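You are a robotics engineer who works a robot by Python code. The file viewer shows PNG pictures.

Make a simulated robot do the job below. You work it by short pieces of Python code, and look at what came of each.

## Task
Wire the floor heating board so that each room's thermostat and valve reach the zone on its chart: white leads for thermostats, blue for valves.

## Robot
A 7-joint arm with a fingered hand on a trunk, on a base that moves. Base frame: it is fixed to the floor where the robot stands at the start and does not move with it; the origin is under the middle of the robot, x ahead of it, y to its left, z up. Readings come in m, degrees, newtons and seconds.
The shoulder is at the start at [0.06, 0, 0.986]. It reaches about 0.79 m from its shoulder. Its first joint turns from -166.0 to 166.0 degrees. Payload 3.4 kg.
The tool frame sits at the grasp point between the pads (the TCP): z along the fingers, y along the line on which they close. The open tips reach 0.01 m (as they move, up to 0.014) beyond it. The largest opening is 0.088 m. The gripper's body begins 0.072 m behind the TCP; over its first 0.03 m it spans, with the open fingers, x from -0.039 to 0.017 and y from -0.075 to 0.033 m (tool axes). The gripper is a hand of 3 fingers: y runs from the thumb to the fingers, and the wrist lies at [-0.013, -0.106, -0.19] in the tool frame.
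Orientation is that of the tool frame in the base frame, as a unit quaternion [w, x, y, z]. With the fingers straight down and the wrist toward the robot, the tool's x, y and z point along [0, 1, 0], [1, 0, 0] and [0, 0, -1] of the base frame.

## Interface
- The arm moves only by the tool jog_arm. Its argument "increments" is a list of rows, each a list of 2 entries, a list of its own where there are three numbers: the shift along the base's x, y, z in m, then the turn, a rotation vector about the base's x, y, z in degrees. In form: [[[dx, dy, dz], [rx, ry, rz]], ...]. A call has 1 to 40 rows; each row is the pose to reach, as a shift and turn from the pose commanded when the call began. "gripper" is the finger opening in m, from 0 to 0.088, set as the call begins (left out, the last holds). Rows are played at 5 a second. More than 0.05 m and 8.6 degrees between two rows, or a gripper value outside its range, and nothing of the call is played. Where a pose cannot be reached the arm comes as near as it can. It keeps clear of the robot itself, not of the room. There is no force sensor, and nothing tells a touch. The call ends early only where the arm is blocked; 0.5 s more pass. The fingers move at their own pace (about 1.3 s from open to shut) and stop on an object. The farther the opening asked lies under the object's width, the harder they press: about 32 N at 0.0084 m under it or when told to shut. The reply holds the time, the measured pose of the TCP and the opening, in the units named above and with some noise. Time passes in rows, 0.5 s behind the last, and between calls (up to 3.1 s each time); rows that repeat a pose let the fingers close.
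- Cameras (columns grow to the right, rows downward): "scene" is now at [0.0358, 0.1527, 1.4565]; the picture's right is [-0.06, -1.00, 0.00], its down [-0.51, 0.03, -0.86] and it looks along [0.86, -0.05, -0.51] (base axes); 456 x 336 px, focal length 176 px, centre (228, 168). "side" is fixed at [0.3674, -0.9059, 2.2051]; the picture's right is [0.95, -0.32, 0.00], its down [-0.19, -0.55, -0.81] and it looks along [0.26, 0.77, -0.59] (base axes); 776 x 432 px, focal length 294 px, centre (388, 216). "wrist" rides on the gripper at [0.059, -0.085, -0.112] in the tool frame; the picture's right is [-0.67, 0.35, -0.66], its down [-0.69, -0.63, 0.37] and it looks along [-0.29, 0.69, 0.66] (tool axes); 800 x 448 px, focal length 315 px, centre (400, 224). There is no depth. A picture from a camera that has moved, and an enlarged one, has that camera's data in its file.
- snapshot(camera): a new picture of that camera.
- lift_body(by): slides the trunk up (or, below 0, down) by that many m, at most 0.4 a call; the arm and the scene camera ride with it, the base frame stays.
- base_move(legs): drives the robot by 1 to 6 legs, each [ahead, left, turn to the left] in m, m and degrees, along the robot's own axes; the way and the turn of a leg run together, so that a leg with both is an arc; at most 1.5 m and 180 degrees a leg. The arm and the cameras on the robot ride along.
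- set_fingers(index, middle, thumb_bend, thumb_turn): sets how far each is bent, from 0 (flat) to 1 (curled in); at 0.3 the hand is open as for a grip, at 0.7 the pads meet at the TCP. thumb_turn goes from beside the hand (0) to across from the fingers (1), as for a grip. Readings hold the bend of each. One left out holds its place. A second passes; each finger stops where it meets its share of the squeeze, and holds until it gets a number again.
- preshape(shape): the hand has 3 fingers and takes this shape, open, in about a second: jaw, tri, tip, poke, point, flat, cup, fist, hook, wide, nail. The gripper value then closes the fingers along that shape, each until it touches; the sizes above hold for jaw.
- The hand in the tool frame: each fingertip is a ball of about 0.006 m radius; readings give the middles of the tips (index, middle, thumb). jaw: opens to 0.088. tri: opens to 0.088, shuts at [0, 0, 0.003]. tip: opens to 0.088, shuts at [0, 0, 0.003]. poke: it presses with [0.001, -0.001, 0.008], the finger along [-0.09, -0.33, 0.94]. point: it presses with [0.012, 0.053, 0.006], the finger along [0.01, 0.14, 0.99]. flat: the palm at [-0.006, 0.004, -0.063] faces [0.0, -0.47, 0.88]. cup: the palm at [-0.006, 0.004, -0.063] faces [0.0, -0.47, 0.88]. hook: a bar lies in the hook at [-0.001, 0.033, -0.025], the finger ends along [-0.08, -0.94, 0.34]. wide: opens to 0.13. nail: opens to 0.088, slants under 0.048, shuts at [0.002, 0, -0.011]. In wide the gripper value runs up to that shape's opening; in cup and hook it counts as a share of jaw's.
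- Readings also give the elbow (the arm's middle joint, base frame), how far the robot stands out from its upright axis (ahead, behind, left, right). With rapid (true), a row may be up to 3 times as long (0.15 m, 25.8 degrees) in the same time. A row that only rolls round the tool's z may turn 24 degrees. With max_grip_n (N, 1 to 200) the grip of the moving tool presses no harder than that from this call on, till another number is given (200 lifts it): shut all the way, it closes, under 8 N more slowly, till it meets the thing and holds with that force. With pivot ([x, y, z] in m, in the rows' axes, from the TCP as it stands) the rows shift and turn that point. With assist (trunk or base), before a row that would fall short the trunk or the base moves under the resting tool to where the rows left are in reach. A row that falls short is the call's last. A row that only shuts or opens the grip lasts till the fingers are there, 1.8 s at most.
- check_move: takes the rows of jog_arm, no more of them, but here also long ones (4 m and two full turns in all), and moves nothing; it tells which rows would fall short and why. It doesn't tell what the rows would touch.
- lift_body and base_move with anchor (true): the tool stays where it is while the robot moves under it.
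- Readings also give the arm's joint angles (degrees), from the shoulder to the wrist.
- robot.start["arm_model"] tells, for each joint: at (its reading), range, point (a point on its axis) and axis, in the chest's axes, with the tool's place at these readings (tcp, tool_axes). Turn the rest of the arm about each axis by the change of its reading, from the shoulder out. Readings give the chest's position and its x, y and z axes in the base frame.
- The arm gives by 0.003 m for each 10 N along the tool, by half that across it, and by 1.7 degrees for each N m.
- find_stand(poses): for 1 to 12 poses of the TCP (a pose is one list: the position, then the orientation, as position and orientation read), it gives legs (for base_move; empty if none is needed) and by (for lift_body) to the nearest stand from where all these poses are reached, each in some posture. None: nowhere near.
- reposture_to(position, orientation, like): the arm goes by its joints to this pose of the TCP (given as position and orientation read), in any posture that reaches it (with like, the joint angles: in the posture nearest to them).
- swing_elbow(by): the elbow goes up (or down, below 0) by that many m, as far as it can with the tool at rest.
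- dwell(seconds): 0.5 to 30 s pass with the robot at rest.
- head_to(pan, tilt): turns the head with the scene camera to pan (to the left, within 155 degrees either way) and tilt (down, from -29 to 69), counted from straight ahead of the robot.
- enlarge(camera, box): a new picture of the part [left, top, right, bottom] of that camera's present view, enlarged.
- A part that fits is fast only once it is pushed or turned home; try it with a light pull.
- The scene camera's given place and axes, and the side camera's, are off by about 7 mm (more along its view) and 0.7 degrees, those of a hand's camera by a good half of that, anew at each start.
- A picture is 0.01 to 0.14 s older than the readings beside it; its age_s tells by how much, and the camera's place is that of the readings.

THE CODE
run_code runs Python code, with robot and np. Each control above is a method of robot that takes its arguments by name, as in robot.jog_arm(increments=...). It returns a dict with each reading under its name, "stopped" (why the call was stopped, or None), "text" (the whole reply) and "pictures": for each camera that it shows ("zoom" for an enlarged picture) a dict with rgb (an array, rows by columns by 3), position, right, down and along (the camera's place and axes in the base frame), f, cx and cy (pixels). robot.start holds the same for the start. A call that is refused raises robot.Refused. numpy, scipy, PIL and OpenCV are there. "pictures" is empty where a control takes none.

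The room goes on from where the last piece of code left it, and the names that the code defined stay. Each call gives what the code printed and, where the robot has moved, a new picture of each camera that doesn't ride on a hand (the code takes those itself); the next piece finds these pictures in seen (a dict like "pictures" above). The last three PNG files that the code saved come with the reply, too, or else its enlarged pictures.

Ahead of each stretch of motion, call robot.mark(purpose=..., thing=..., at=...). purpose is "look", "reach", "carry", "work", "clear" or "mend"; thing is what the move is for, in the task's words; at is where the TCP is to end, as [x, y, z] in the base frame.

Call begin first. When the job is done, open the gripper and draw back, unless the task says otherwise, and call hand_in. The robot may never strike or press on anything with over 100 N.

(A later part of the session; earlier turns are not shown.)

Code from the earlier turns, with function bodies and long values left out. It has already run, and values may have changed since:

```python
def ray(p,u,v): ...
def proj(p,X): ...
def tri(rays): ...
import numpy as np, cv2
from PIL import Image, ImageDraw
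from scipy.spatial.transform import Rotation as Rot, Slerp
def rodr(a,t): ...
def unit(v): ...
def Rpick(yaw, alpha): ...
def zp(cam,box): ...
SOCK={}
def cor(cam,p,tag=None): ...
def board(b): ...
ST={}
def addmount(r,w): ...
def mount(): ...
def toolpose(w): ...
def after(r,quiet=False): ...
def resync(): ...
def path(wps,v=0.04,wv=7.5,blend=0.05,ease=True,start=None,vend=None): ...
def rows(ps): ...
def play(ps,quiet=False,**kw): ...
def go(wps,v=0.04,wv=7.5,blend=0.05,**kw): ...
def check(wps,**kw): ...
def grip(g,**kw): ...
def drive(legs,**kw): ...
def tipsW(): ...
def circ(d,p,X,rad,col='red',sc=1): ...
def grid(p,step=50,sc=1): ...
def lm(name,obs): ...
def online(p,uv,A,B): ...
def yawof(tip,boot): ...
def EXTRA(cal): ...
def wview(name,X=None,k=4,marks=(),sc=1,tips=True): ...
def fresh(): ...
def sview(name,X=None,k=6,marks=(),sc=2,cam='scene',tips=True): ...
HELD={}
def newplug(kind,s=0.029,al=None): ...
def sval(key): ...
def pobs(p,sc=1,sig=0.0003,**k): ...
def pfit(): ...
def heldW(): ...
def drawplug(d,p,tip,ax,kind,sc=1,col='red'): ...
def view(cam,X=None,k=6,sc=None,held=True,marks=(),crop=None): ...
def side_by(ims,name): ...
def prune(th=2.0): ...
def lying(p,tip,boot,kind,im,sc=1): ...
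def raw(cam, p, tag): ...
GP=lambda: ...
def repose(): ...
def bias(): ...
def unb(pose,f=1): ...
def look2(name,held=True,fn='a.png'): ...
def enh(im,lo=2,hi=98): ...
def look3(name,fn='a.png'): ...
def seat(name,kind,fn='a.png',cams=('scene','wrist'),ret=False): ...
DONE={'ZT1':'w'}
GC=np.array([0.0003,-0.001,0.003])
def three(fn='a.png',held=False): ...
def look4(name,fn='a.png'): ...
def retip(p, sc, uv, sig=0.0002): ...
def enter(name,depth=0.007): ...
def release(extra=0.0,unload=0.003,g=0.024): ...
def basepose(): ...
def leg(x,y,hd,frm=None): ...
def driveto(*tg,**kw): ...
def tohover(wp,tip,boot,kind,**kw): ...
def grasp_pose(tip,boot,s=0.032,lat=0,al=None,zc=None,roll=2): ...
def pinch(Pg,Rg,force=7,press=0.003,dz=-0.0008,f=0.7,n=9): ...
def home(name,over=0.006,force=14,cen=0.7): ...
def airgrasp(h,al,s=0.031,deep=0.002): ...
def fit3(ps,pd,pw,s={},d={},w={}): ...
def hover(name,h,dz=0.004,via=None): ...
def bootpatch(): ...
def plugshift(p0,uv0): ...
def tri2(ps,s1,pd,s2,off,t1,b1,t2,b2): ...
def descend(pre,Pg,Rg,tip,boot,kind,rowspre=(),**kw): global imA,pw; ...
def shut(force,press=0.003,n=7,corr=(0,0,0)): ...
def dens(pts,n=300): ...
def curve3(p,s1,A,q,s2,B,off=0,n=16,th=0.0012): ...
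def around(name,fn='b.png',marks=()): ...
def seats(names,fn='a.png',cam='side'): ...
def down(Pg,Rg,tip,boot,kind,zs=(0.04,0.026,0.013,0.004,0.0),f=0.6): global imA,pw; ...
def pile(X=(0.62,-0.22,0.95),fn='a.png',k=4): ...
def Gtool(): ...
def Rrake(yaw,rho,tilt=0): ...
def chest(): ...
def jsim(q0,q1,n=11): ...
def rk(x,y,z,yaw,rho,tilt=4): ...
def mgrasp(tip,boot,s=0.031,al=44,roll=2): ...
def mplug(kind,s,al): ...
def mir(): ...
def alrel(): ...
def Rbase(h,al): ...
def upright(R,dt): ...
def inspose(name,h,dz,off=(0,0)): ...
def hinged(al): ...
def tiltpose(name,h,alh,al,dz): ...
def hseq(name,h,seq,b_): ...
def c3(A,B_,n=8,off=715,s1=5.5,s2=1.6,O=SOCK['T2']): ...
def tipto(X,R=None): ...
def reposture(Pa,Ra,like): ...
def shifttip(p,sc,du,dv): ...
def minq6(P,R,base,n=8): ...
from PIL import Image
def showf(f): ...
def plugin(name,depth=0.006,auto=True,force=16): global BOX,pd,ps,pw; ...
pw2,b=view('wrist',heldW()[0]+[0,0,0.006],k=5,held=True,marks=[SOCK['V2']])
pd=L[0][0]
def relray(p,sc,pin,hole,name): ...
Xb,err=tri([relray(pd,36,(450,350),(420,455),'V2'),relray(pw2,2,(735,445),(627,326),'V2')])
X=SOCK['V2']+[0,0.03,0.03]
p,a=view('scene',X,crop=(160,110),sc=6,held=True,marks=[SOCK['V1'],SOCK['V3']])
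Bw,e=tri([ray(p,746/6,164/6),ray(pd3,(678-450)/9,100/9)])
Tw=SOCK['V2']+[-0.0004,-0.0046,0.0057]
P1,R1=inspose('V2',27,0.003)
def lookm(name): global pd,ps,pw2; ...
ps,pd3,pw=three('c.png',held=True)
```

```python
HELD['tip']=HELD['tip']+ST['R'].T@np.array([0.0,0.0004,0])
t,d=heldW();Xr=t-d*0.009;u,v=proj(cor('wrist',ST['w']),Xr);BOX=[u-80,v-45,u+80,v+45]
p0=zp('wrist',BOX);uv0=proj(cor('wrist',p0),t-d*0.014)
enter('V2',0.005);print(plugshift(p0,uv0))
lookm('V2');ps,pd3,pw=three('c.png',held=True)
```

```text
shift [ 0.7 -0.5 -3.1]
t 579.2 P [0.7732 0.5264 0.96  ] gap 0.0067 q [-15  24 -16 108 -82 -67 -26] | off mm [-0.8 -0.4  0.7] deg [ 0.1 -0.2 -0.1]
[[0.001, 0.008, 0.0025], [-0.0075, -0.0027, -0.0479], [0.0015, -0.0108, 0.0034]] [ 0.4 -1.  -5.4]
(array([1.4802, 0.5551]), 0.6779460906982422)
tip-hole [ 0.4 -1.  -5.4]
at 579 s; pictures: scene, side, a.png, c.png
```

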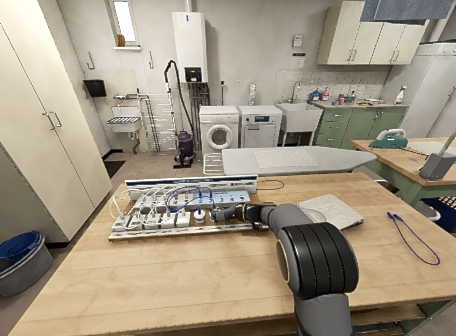

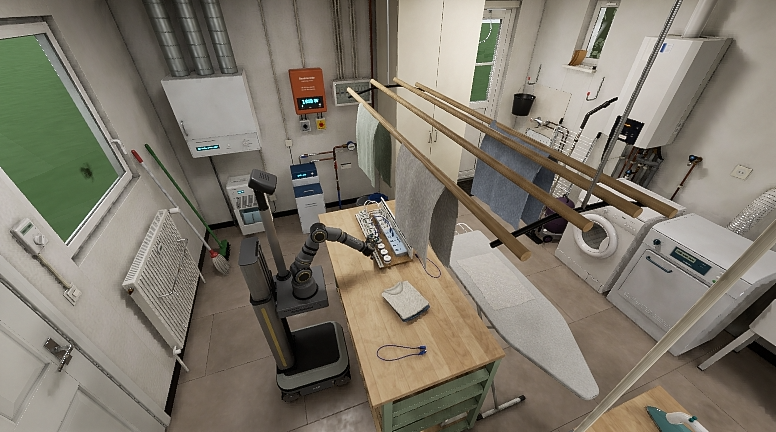

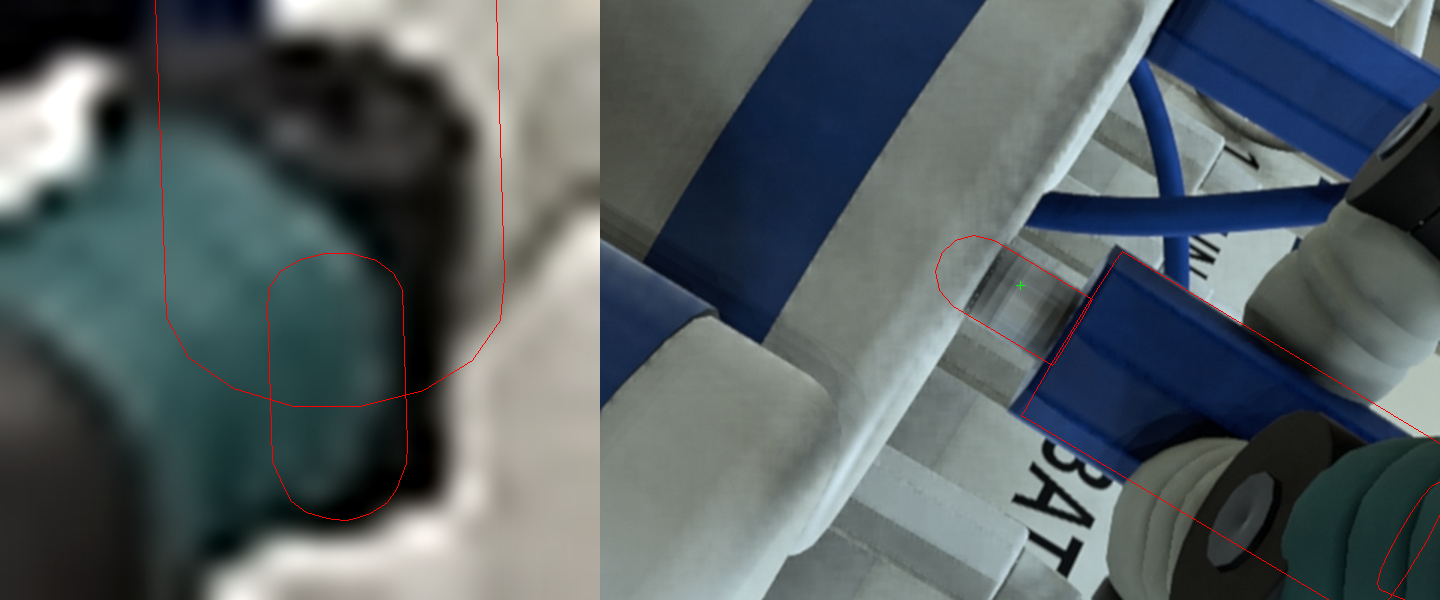

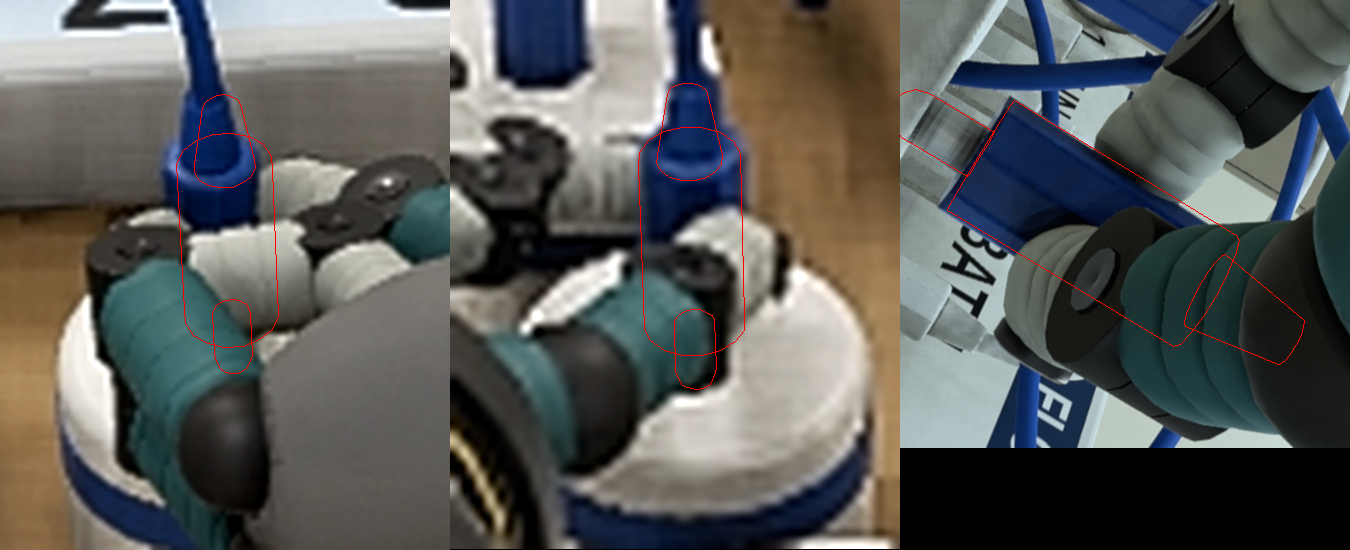

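```python
home('V2',over=0.008,force=16,cen=0.0)
lookm('V2');seat('V2','b','c.png',cams=('scene','side','wrist'))
```

```text
t 581.0 P [0.7703 0.5257 0.9508] gap 0.0055 q [-14  25 -16 108 -81 -67 -28] | off mm [-3.6 -1.1  4. ] deg [ 0.1 -0.3 -0.3]
[[0.0022, 0.0051, 0.0029], [-0.0067, -0.0021, -0.044], [-0.0025, -0.0075, 0.0009]] [ -2.4  -1.7 -14.7]
tip-hole [ -2.4  -1.7 -14.7]
at 581 s; pictures: scene, side, a.png, c.png
```

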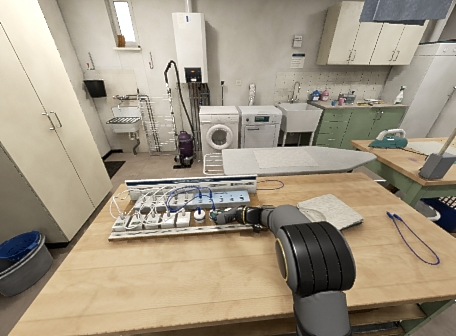

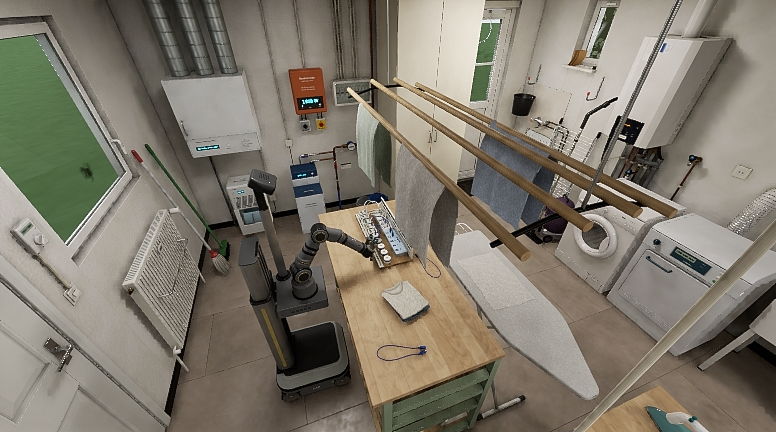

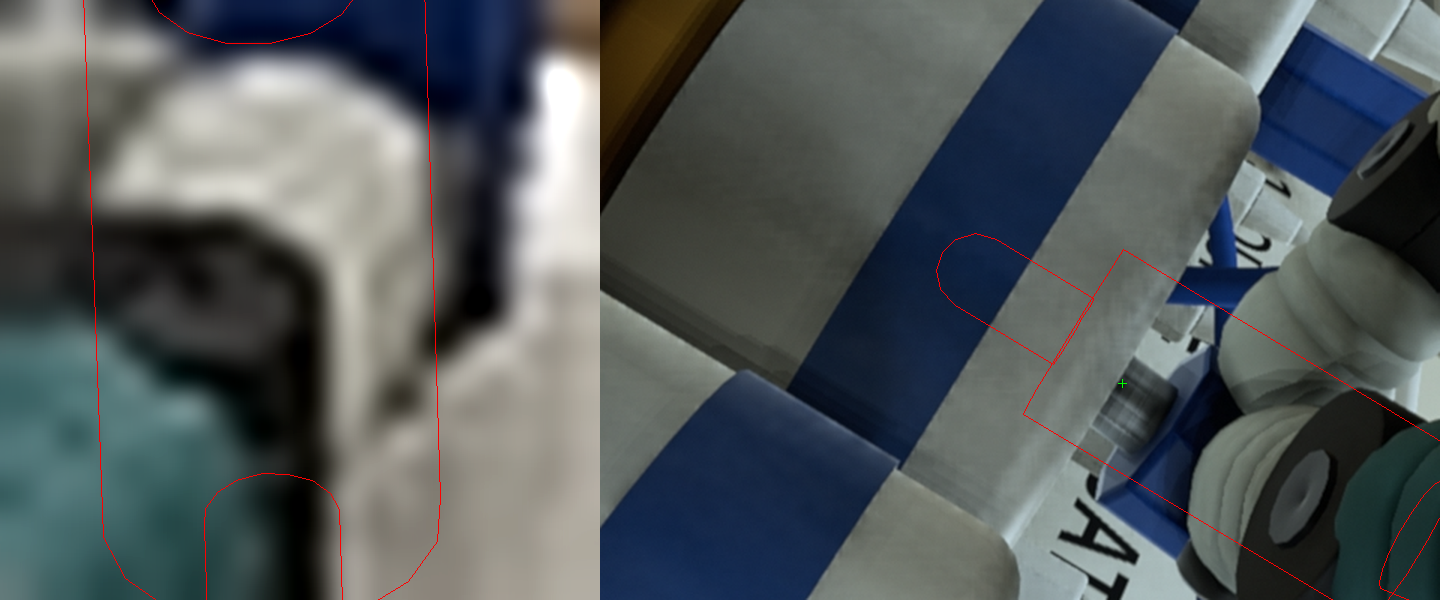

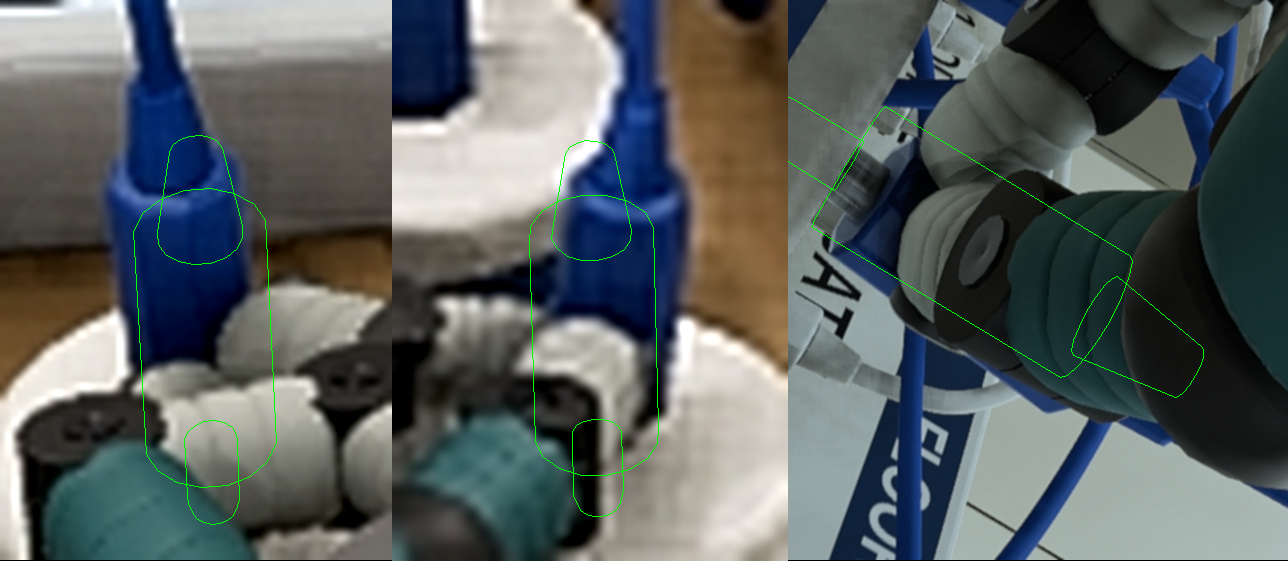

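```python
X=SOCK['V2']+[0,0,0.02]
p1,a=view('scene',X,crop=(56,80),sc=7,held=False);p2,c=view('side',X,crop=(36,51),sc=11,held=False)
Bw,e=tri([ray(p1,155/7,86/7),ray(p2,(641-392)/11,97/11)]);Rw,e2=tri([ray(p1,174/7,176/7),ray(p2,(628-392)/11,192/11)])
print(np.round((Bw-SOCK['V2'])*1e3,1),e,np.round((Rw-SOCK['V2'])*1e3,1),e2)
dW=unit(SOCK['V2']-[0,0,0.002]-Bw);Tw=Bw+dW*0.046;print(dW,np.round((Tw-SOCK['V2'])*1e3,1))
print('tips',[np.round((t-SOCK['V2'])*1e3,1) for t in tipsW()],'GP',np.round((GP()-SOCK['V2'])*1e3,1),GC,ST['R'])
```

```text
[ 6.5  3.8 38.8] [np.float64(0.00014073626273250272), np.float64(0.00014073626273263827)] [ 4.6  2.2 28.8] [np.float64(0.0002656073415618198), np.float64(0.0002656073415618434)]
[-0.1558 -0.0908 -0.9836] [-0.7 -0.4 -6.4]
tips [array([-7.6,  3.3,  9.3]), array([-41.4, -21.7,  32.9]), array([-2.3, -8.1, 14.3])] GP [-4.2 -1.8 11. ] [ 0.0003 -0.001   0.003 ] [[-0.2903 -0.4495  0.8448]
 [-0.1451  0.8933  0.4254]
 [-0.9459  0.0009 -0.3245]]
at 581 s; pictures: 1592_zoom.png, 1593_zoom.png
```

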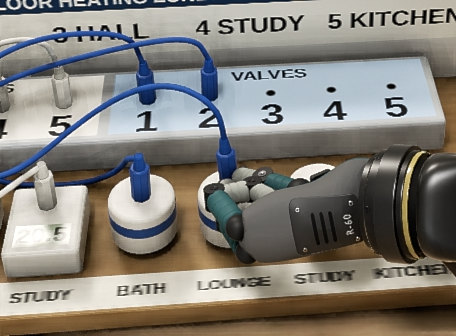

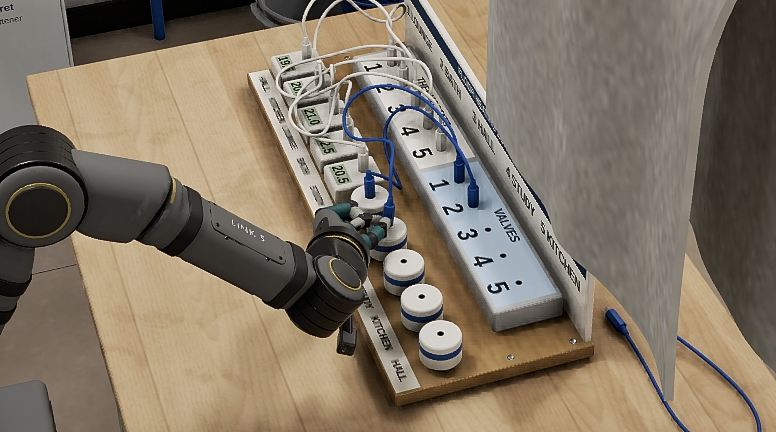

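```python
G=SOCK['V2']+[0.0043,0.0025,0.0192];R0=ST['cR'].copy();Pn=G-R0@GC+[0.0008,0,0]
Pa=ST['P']+[0.0005,0,0]
robot.mark(purpose='mend',thing='blue lead',at=Pn.tolist())
play([(Pa,R0),(Pa+[0,0,0.001],R0),(Pa+[0,0,0.005],R0),((Pa+Pn)/2+[0,0,0.004],R0),(Pn,R0)],gripper=0.019,max_grip_n=9)
print('tips',[np.round((t-SOCK['V2'])*1e3,1) for t in tipsW()])
seat('V2','b','c.png',cams=('scene','side','wrist'))
```

```text
t 582.4 P [0.7775 0.5305 0.9582] gap 0.0205 q [-15  25 -16 106 -82 -66 -25] | off mm [-2.2  0.5 -0.8] deg [-0.   0.1 -0.1]
tips [array([-5. , 17.7, 18.1]), array([-29.8, -16. ,  40.8]), array([  9.2, -11.6,  19. ])]
at 582 s; pictures: scene, side, c.png
```

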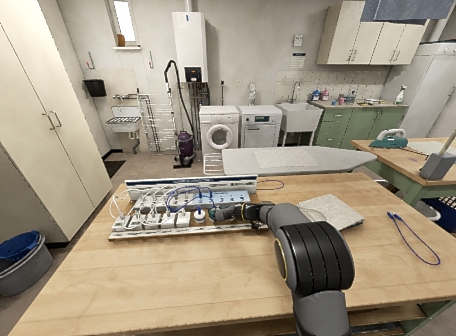

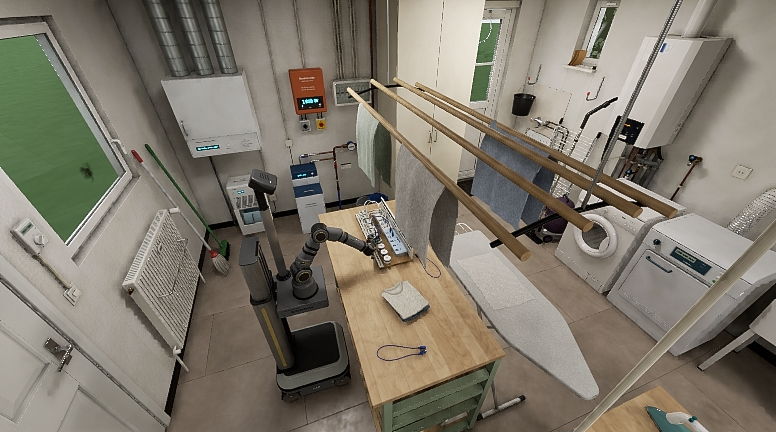

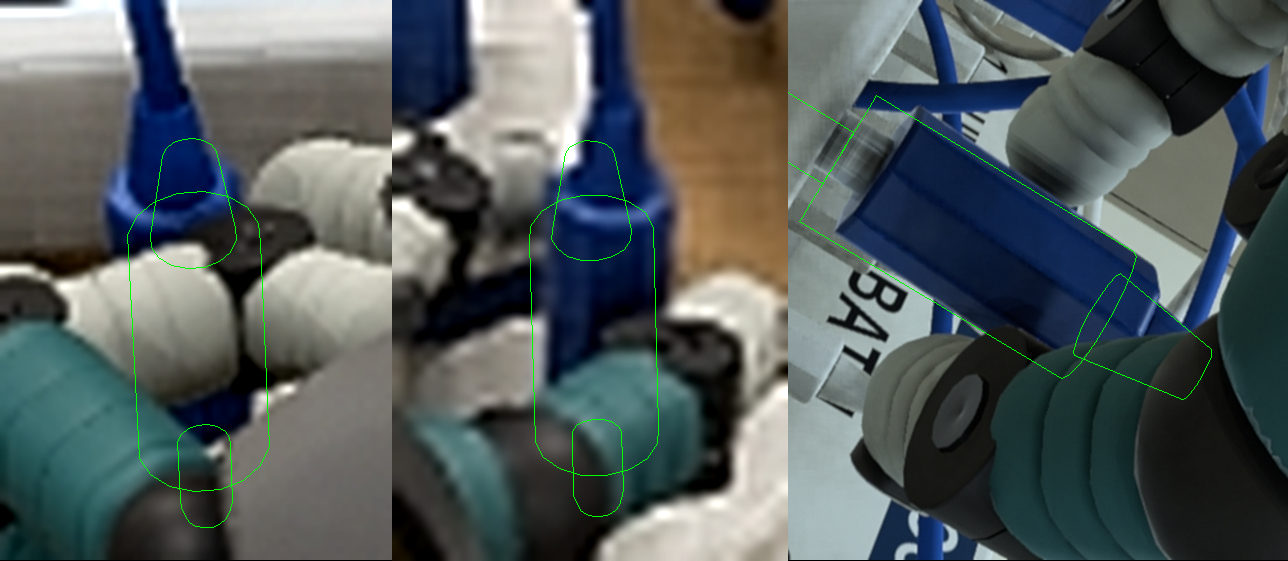

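```python
c0=ST['cP']+[0.0012,0.0,0]
robot.mark(purpose='work',thing='blue lead',at=(ST['P']-[0,0,0.005]).tolist())
play([(c0,R0)]*5,gripper=0.0,max_grip_n=12)
ft=np.array(ST['r']['fingertips']);gap=np.linalg.norm(ft[0]-ft[2]);print(ft,gap)
print('tips',[np.round((t-SOCK['V2'])*1e3,1) for t in tipsW()])
if 0.018<gap<0.025:
    play([(c0+np.array([-0.001,-0.001,0])*min(1,(i+1)/2)-[0,0,0.0022*(i+1)],R0) for i in range(5)],max_grip_n=15)
    ft=np.array(ST['r']['fingertips']);gap=np.linalg.norm(ft[0]-ft[2]);print(ft,gap)
seat('V2','b','c.png',cams=('scene','side','wrist'))
```

```text
t 584.0 P [0.7803 0.5299 0.9584] gap 0.0094 q [-15  25 -16 106 -82 -66 -25] | off mm [-0.5 -0.1 -0.6] deg [-0.1 -0.  -0.2]
[[ 0.0019  0.0052  0.0022]
 [-0.0072 -0.0022 -0.0445]
 [ 0.     -0.0079  0.0017]] 0.013246508974065582
tips [array([ 1.9,  7.4, 17.3]), array([-31.5, -17.8,  41.3]), array([ 7.9, -4.3, 19.3])]
at 584 s; pictures: scene, side, c.png
```

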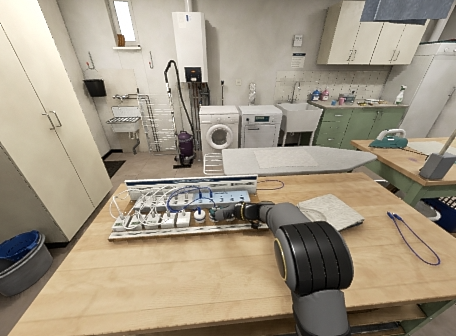

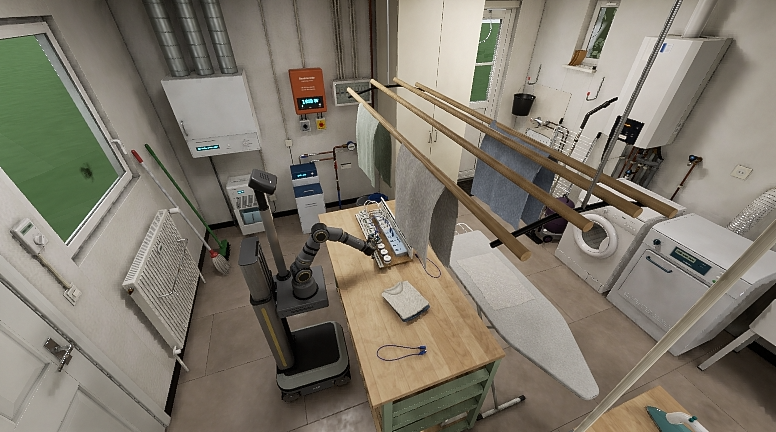

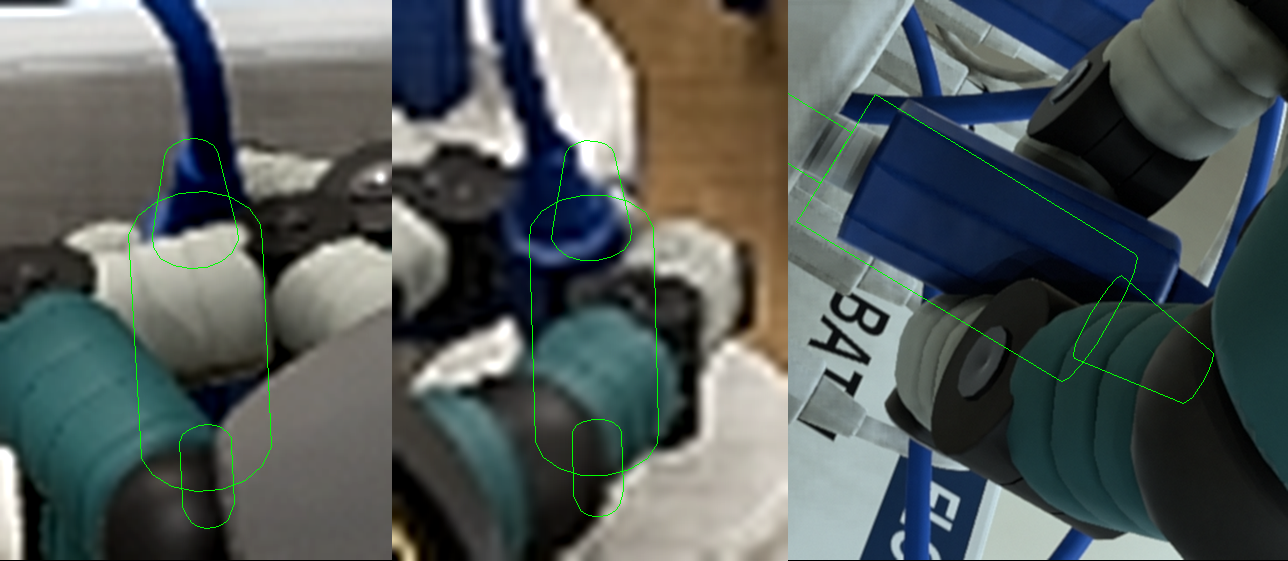

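```python
play([(c0+np.array([0.0,0.0,0])-[0,0,0.0022*(i+1)],R0) for i in range(5)],max_grip_n=16)
ft=np.array(ST['r']['fingertips']);gap=np.linalg.norm(ft[0]-ft[2]);print(ft,gap)
print('tips',[np.round((t-SOCK['V2'])*1e3,1) for t in tipsW()])
seat('V2','b','c.png',cams=('scene','side','wrist'))
```

```text
t 585.5 P [0.7819 0.5304 0.9539] gap 0.0063 q [-15  26 -16 105 -81 -67 -26] | off mm [1.1 0.4 5.9] deg [ 0.2 -0.3 -0.3]
[[ 0.0009  0.0035  0.0019]
 [-0.0069 -0.0015 -0.0488]
 [-0.0032 -0.0061 -0.0002]] 0.010648004507887852
tips [array([ 4.3,  6.4, 13.9]), array([-34. , -18.6,  37.7]), array([ 8. , -2.5, 18.5])]
at 585 s; pictures: scene, side, c.png
```

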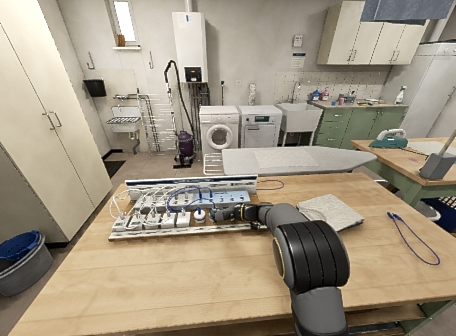

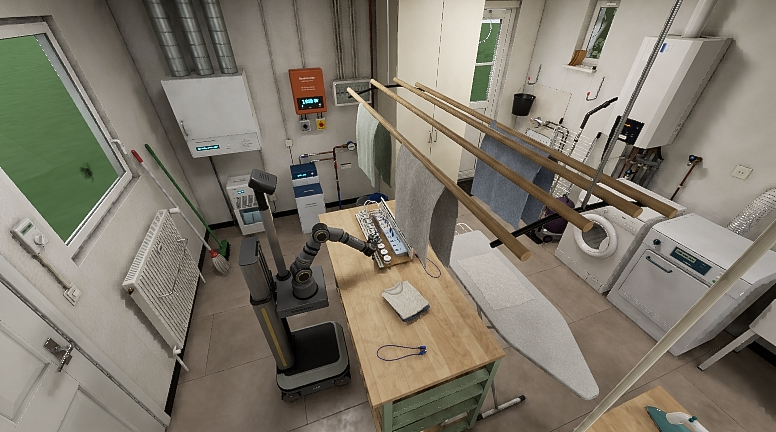

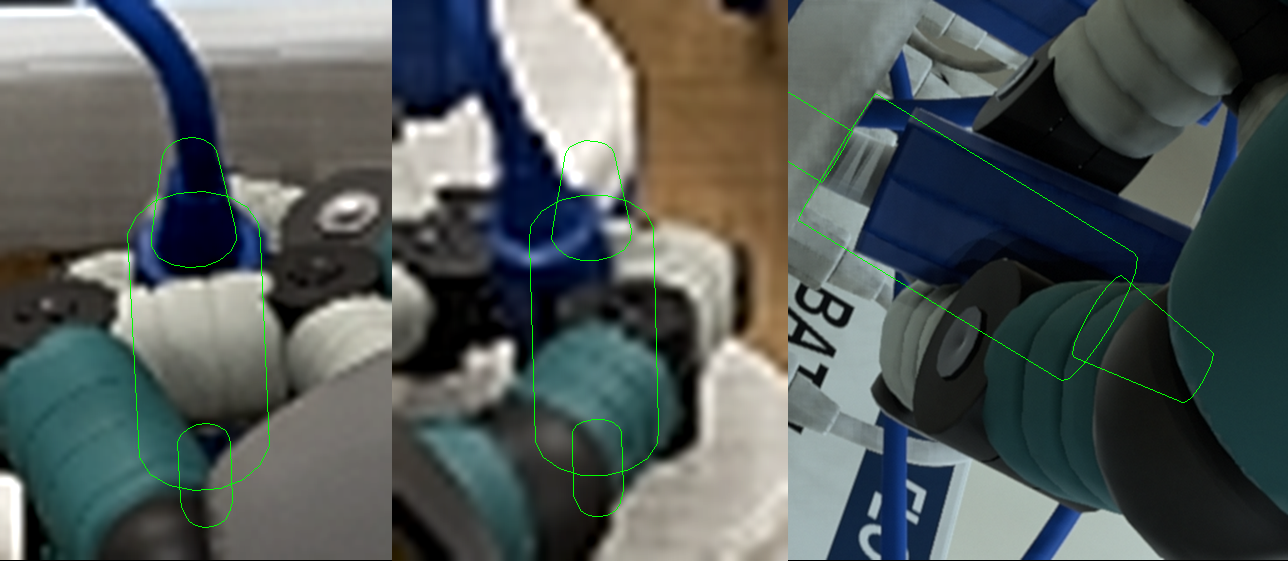

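```python
TM=np.array([0.0008,-0.0015,0.0038])
Rn=Rpick(27,90-37)
G=SOCK['V2']+[0.0008,0.0008,0.0205];Pn=G-Rn@TM+[0.0008,0,0.0005]
Pa=ST['P']+[-0.0005,0,0.002]
robot.mark(purpose='mend',thing='blue lead',at=Pn.tolist())
ps_=[(Pa,R0),(Pa+[0,0,0.002],R0),(Pa+[-0.001,0,0.003],R0)];ps_+=path([(Pn,Rn)],start=ps_[-1],wv=6)
play(ps_,gripper=0.021,max_grip_n=9)
print('tips',[np.round((t-SOCK['V2'])*1e3,1) for t in tipsW()])
seat('V2','b','c.png',cams=('scene','side','wrist'))
```

```text
t 587.5 P [0.7752 0.5291 0.9614] gap 0.0195 q [ -18   24  -19   96 -101  -64    4] | off mm [-0.9  0.3 -1.1] deg [-0.2 -0.1 -0.1]
tips [array([-6.5, 17.1, 20.6]), array([-25.4, -13.7,  52.9]), array([  8.1, -13.1,  21.2])]
at 587 s; pictures: scene, side, c.png
```

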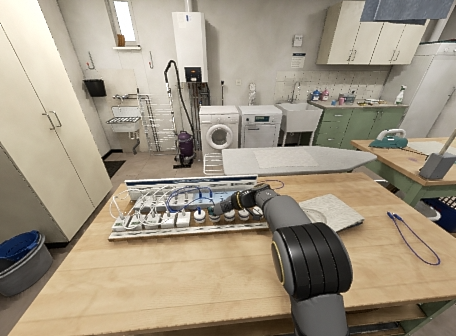

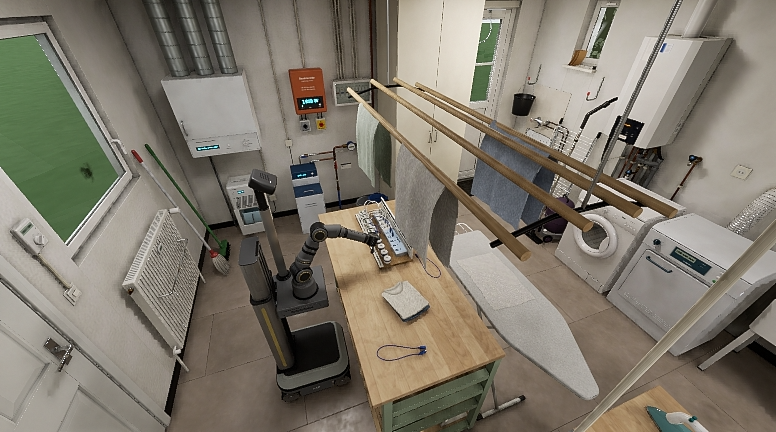

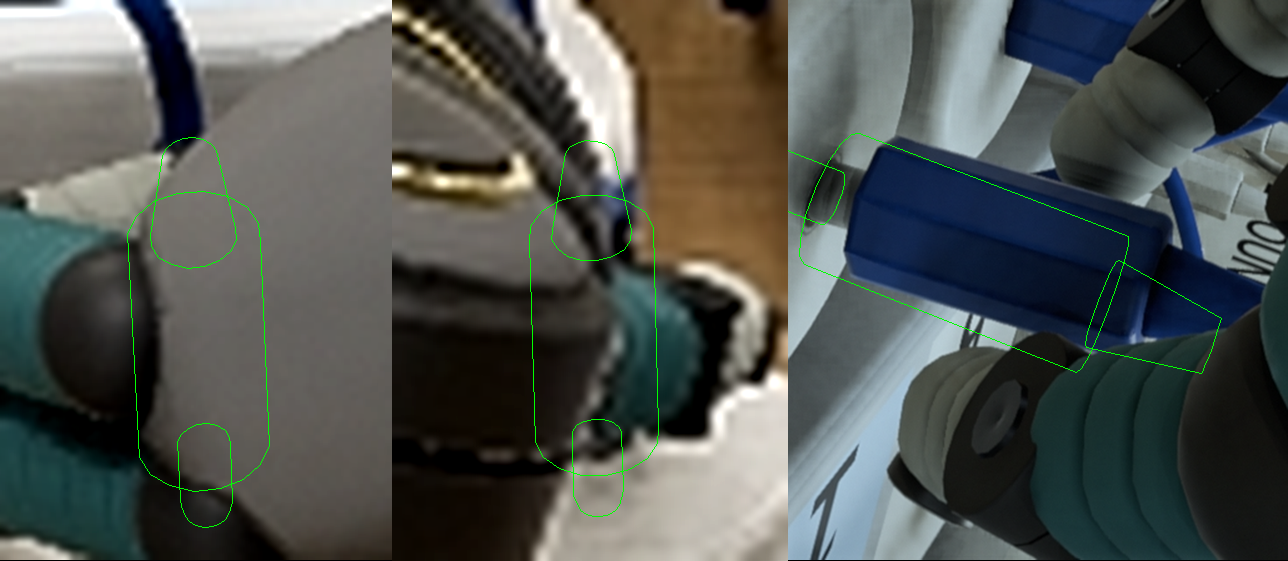

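```python
c0=ST['cP']+[-0.0027,-0.0008,0];R0=ST['cR'].copy()
robot.mark(purpose='work',thing='blue lead',at=(ST['P']-[0,0,0.005]).tolist())
play([(c0,R0)]*6,gripper=0.0,max_grip_n=9)
ft=np.array(ST['r']['fingertips']);gap=np.linalg.norm(ft[0]-ft[2]);print(ft,gap)
print('tips',[np.round((t-SOCK['V2'])*1e3,1) for t in tipsW()])
seat('V2','b','c.png',cams=('scene','side','wrist'))
```

```text
t 588.9 P [0.7726 0.5291 0.9623] gap 0.0065 q [ -18   24  -19   97 -101  -64    3] | off mm [-0.8  1.1 -0.1] deg [-0.1 -0.2 -0. ]
[[ 0.0007  0.0091  0.0045]
 [-0.0065 -0.0037 -0.0453]
 [-0.0001 -0.0108  0.0029]] 0.019980240238795927
tips [array([-6.2, 10.8, 20.5]), array([-32.1, -16.6,  56.2]), array([ 2.1, -7.3, 22.2])]
at 589 s; pictures: scene, side, c.png
```

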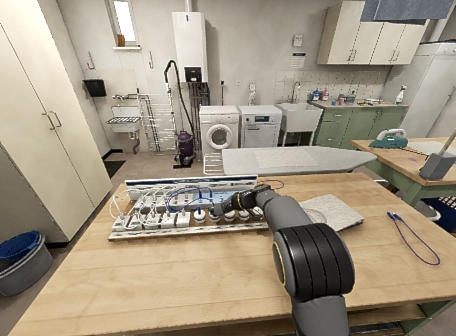

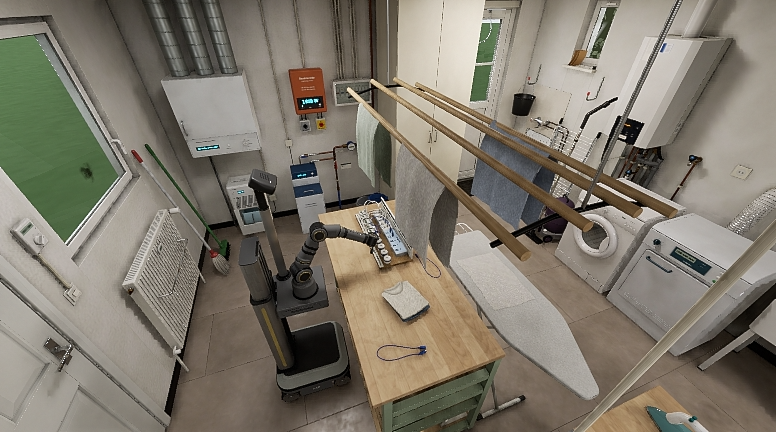

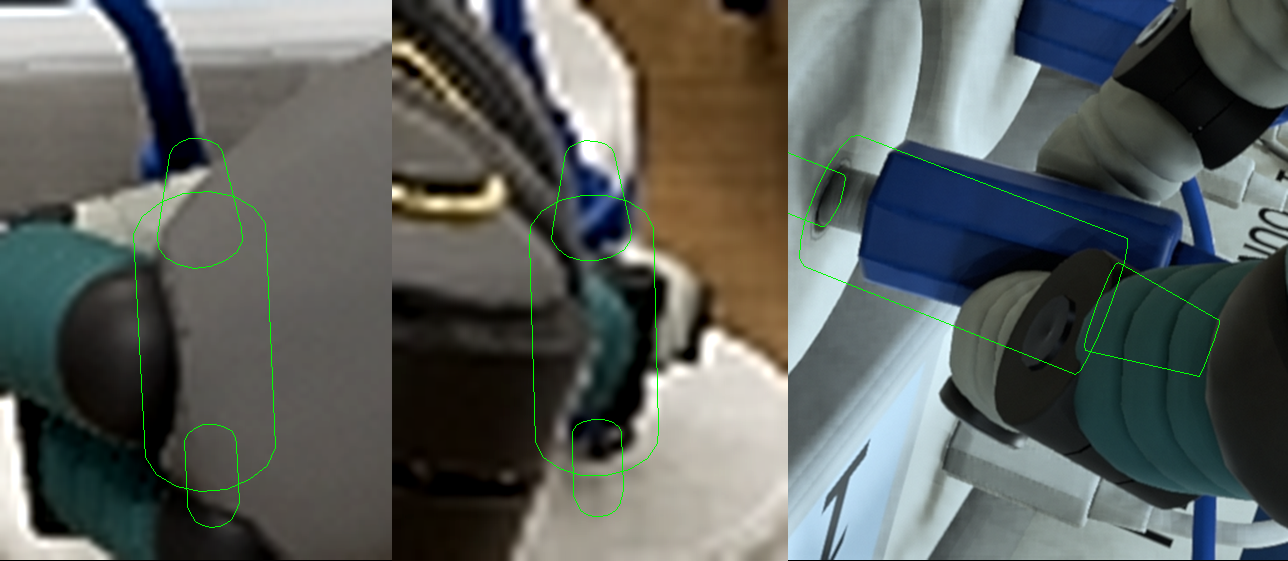

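```python
up_=unit(np.array([-2.7,1.4,21.0]));Q=rodr(unit(np.cross(up_,[0,0,1.])),np.arccos(up_[2]));piv=SOCK['V2']-[0,0,0.001]
c0,R0=ST['cP'].copy(),ST['cR'].copy()
rv=Rot.from_matrix(Q).as_rotvec()
play([(piv+Rot.from_rotvec(rv*f).as_matrix()@(c0-piv)-[0,0,0.001*f],Rot.from_rotvec(rv*f).as_matrix()@R0) for f in (0.3,0.7,1.0)])
ft=np.array(ST['r']['fingertips']);gap=np.linalg.norm(ft[0]-ft[2]);print(ft,gap)
print('tips',[np.round((t-SOCK['V2'])*1e3,1) for t in tipsW()])
seat('V2','b','c.png',cams=('scene','side','wrist'))
```

```text
t 590.0 P [0.7755 0.5269 0.9618] gap 0.0082 q [ -16   28  -19   92 -102  -70   12] | off mm [-1.1  0.5  0.1] deg [-0.3 -0.   0. ]
[[ 0.0003  0.0091  0.0032]
 [-0.0072 -0.0017 -0.0484]
 [-0.0017 -0.011   0.0021]] 0.02022918683486808
tips [array([-4.2,  8.4, 22. ]), array([-27.2, -20.2,  60.6]), array([ 5.3, -9.5, 21.9])]
at 590 s; pictures: scene, side, c.png
```

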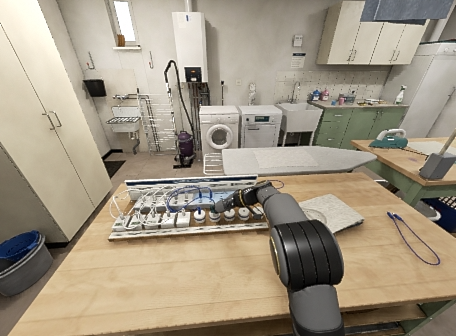

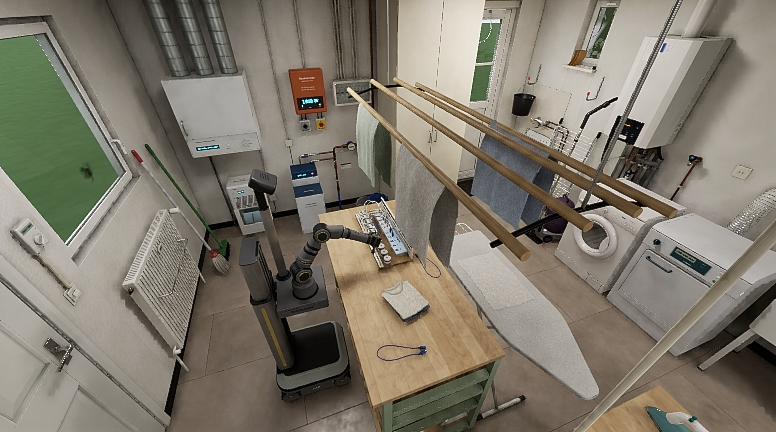

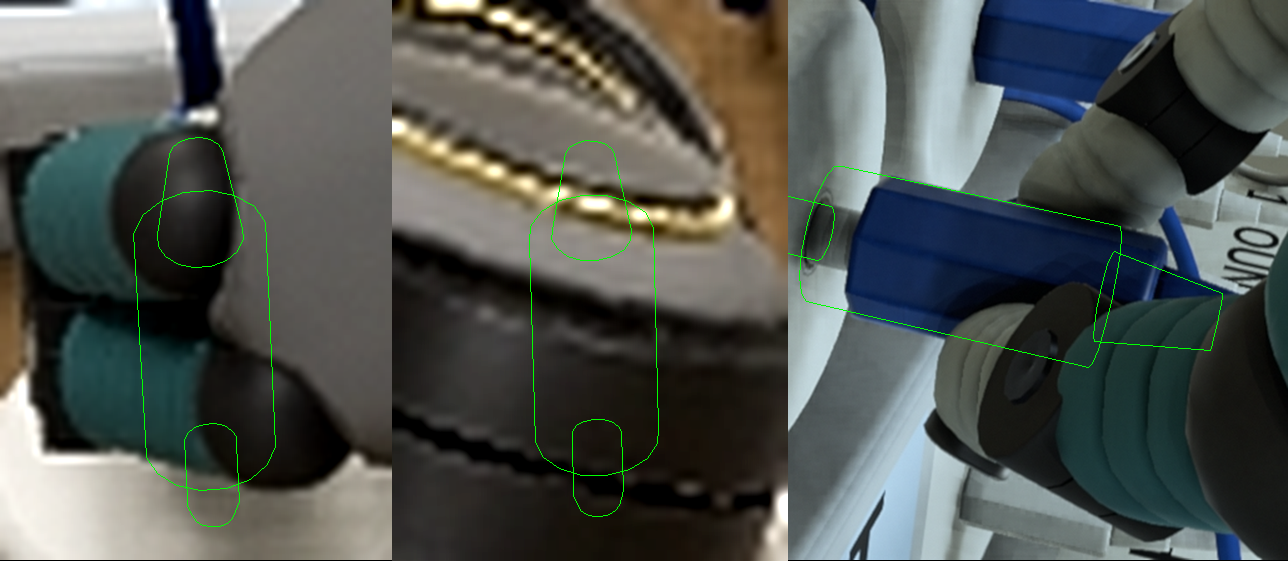

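```python
c0,R0=ST['cP'].copy(),ST['cR'].copy()
play([(c0-[0,0,0.0021*(i+1)],R0) for i in range(5)],max_grip_n=15)
ft=np.array(ST['r']['fingertips']);gap=np.linalg.norm(ft[0]-ft[2]);print(ft,gap)
print('tips',[np.round((t-SOCK['V2'])*1e3,1) for t in tipsW()])
seat('V2','b','c.png',cams=('scene','side','wrist'))
```

```text
t 591.5 P [0.7762 0.528  0.9551] gap 0.0076 q [ -16   29  -19   92 -101  -70   11] | off mm [-0.4  1.7  3.8] deg [-0.  -0.1 -0. ]
[[ 0.0003  0.0091  0.0032]
 [-0.0072 -0.0017 -0.0484]
 [-0.0016 -0.0094  0.0022]] 0.01862417783420251
tips [array([-3.4,  9.5, 15.2]), array([-26.5, -19.2,  53.7]), array([ 5.4, -6.9, 15.2])]
at 592 s; pictures: scene, side, c.png
```

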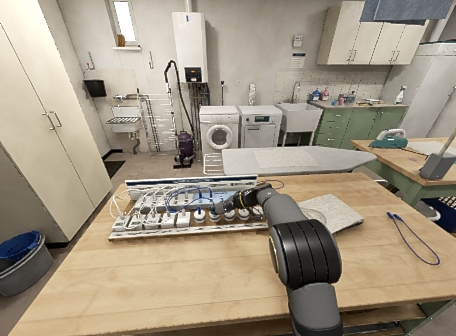

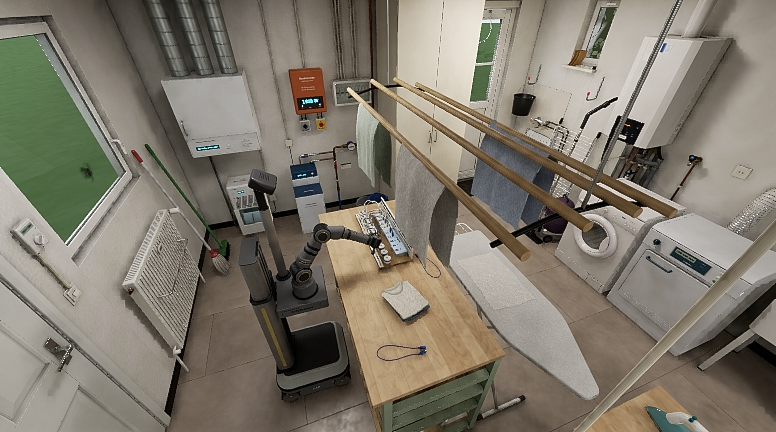

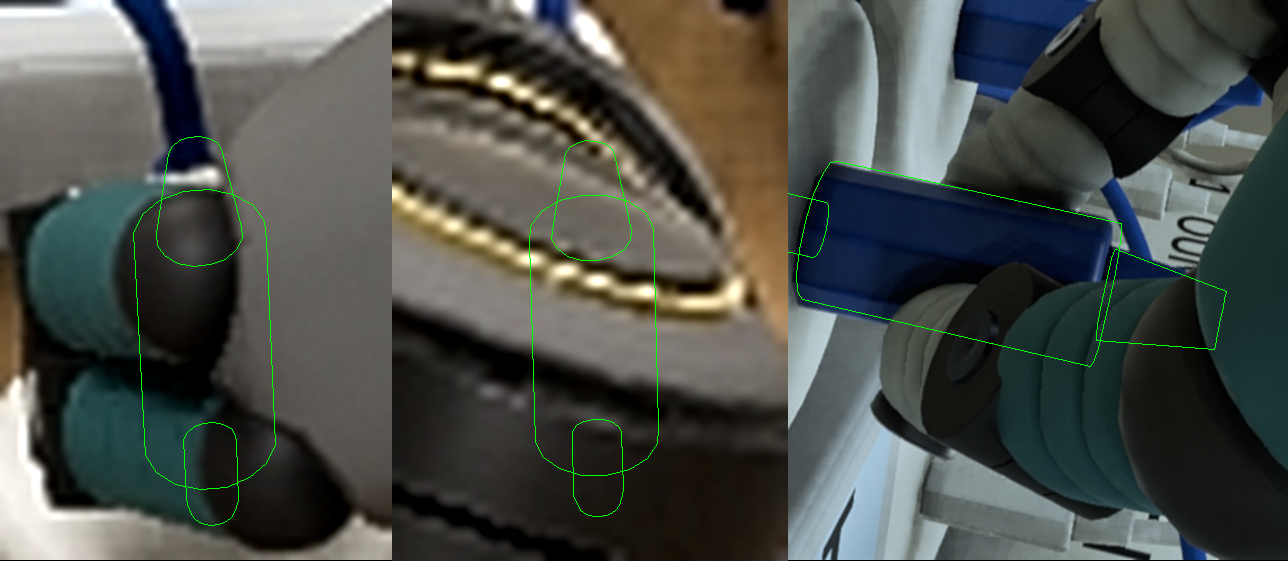

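```python
DONE['V2']='b'
pile((0.95,0.3,0.89),'a.png',3.5)
pile((0.68,-0.2,0.89),'b.png',4)
p,c=view('side',np.array([1.02,0.6,0.89]),k=4,held=False);c=enh(c,0.5,99.8).resize((1552,864),Image.LANCZOS);c.save('c.png')
```

```text
at 592 s; pictures: a.png, b.png, c.png
```

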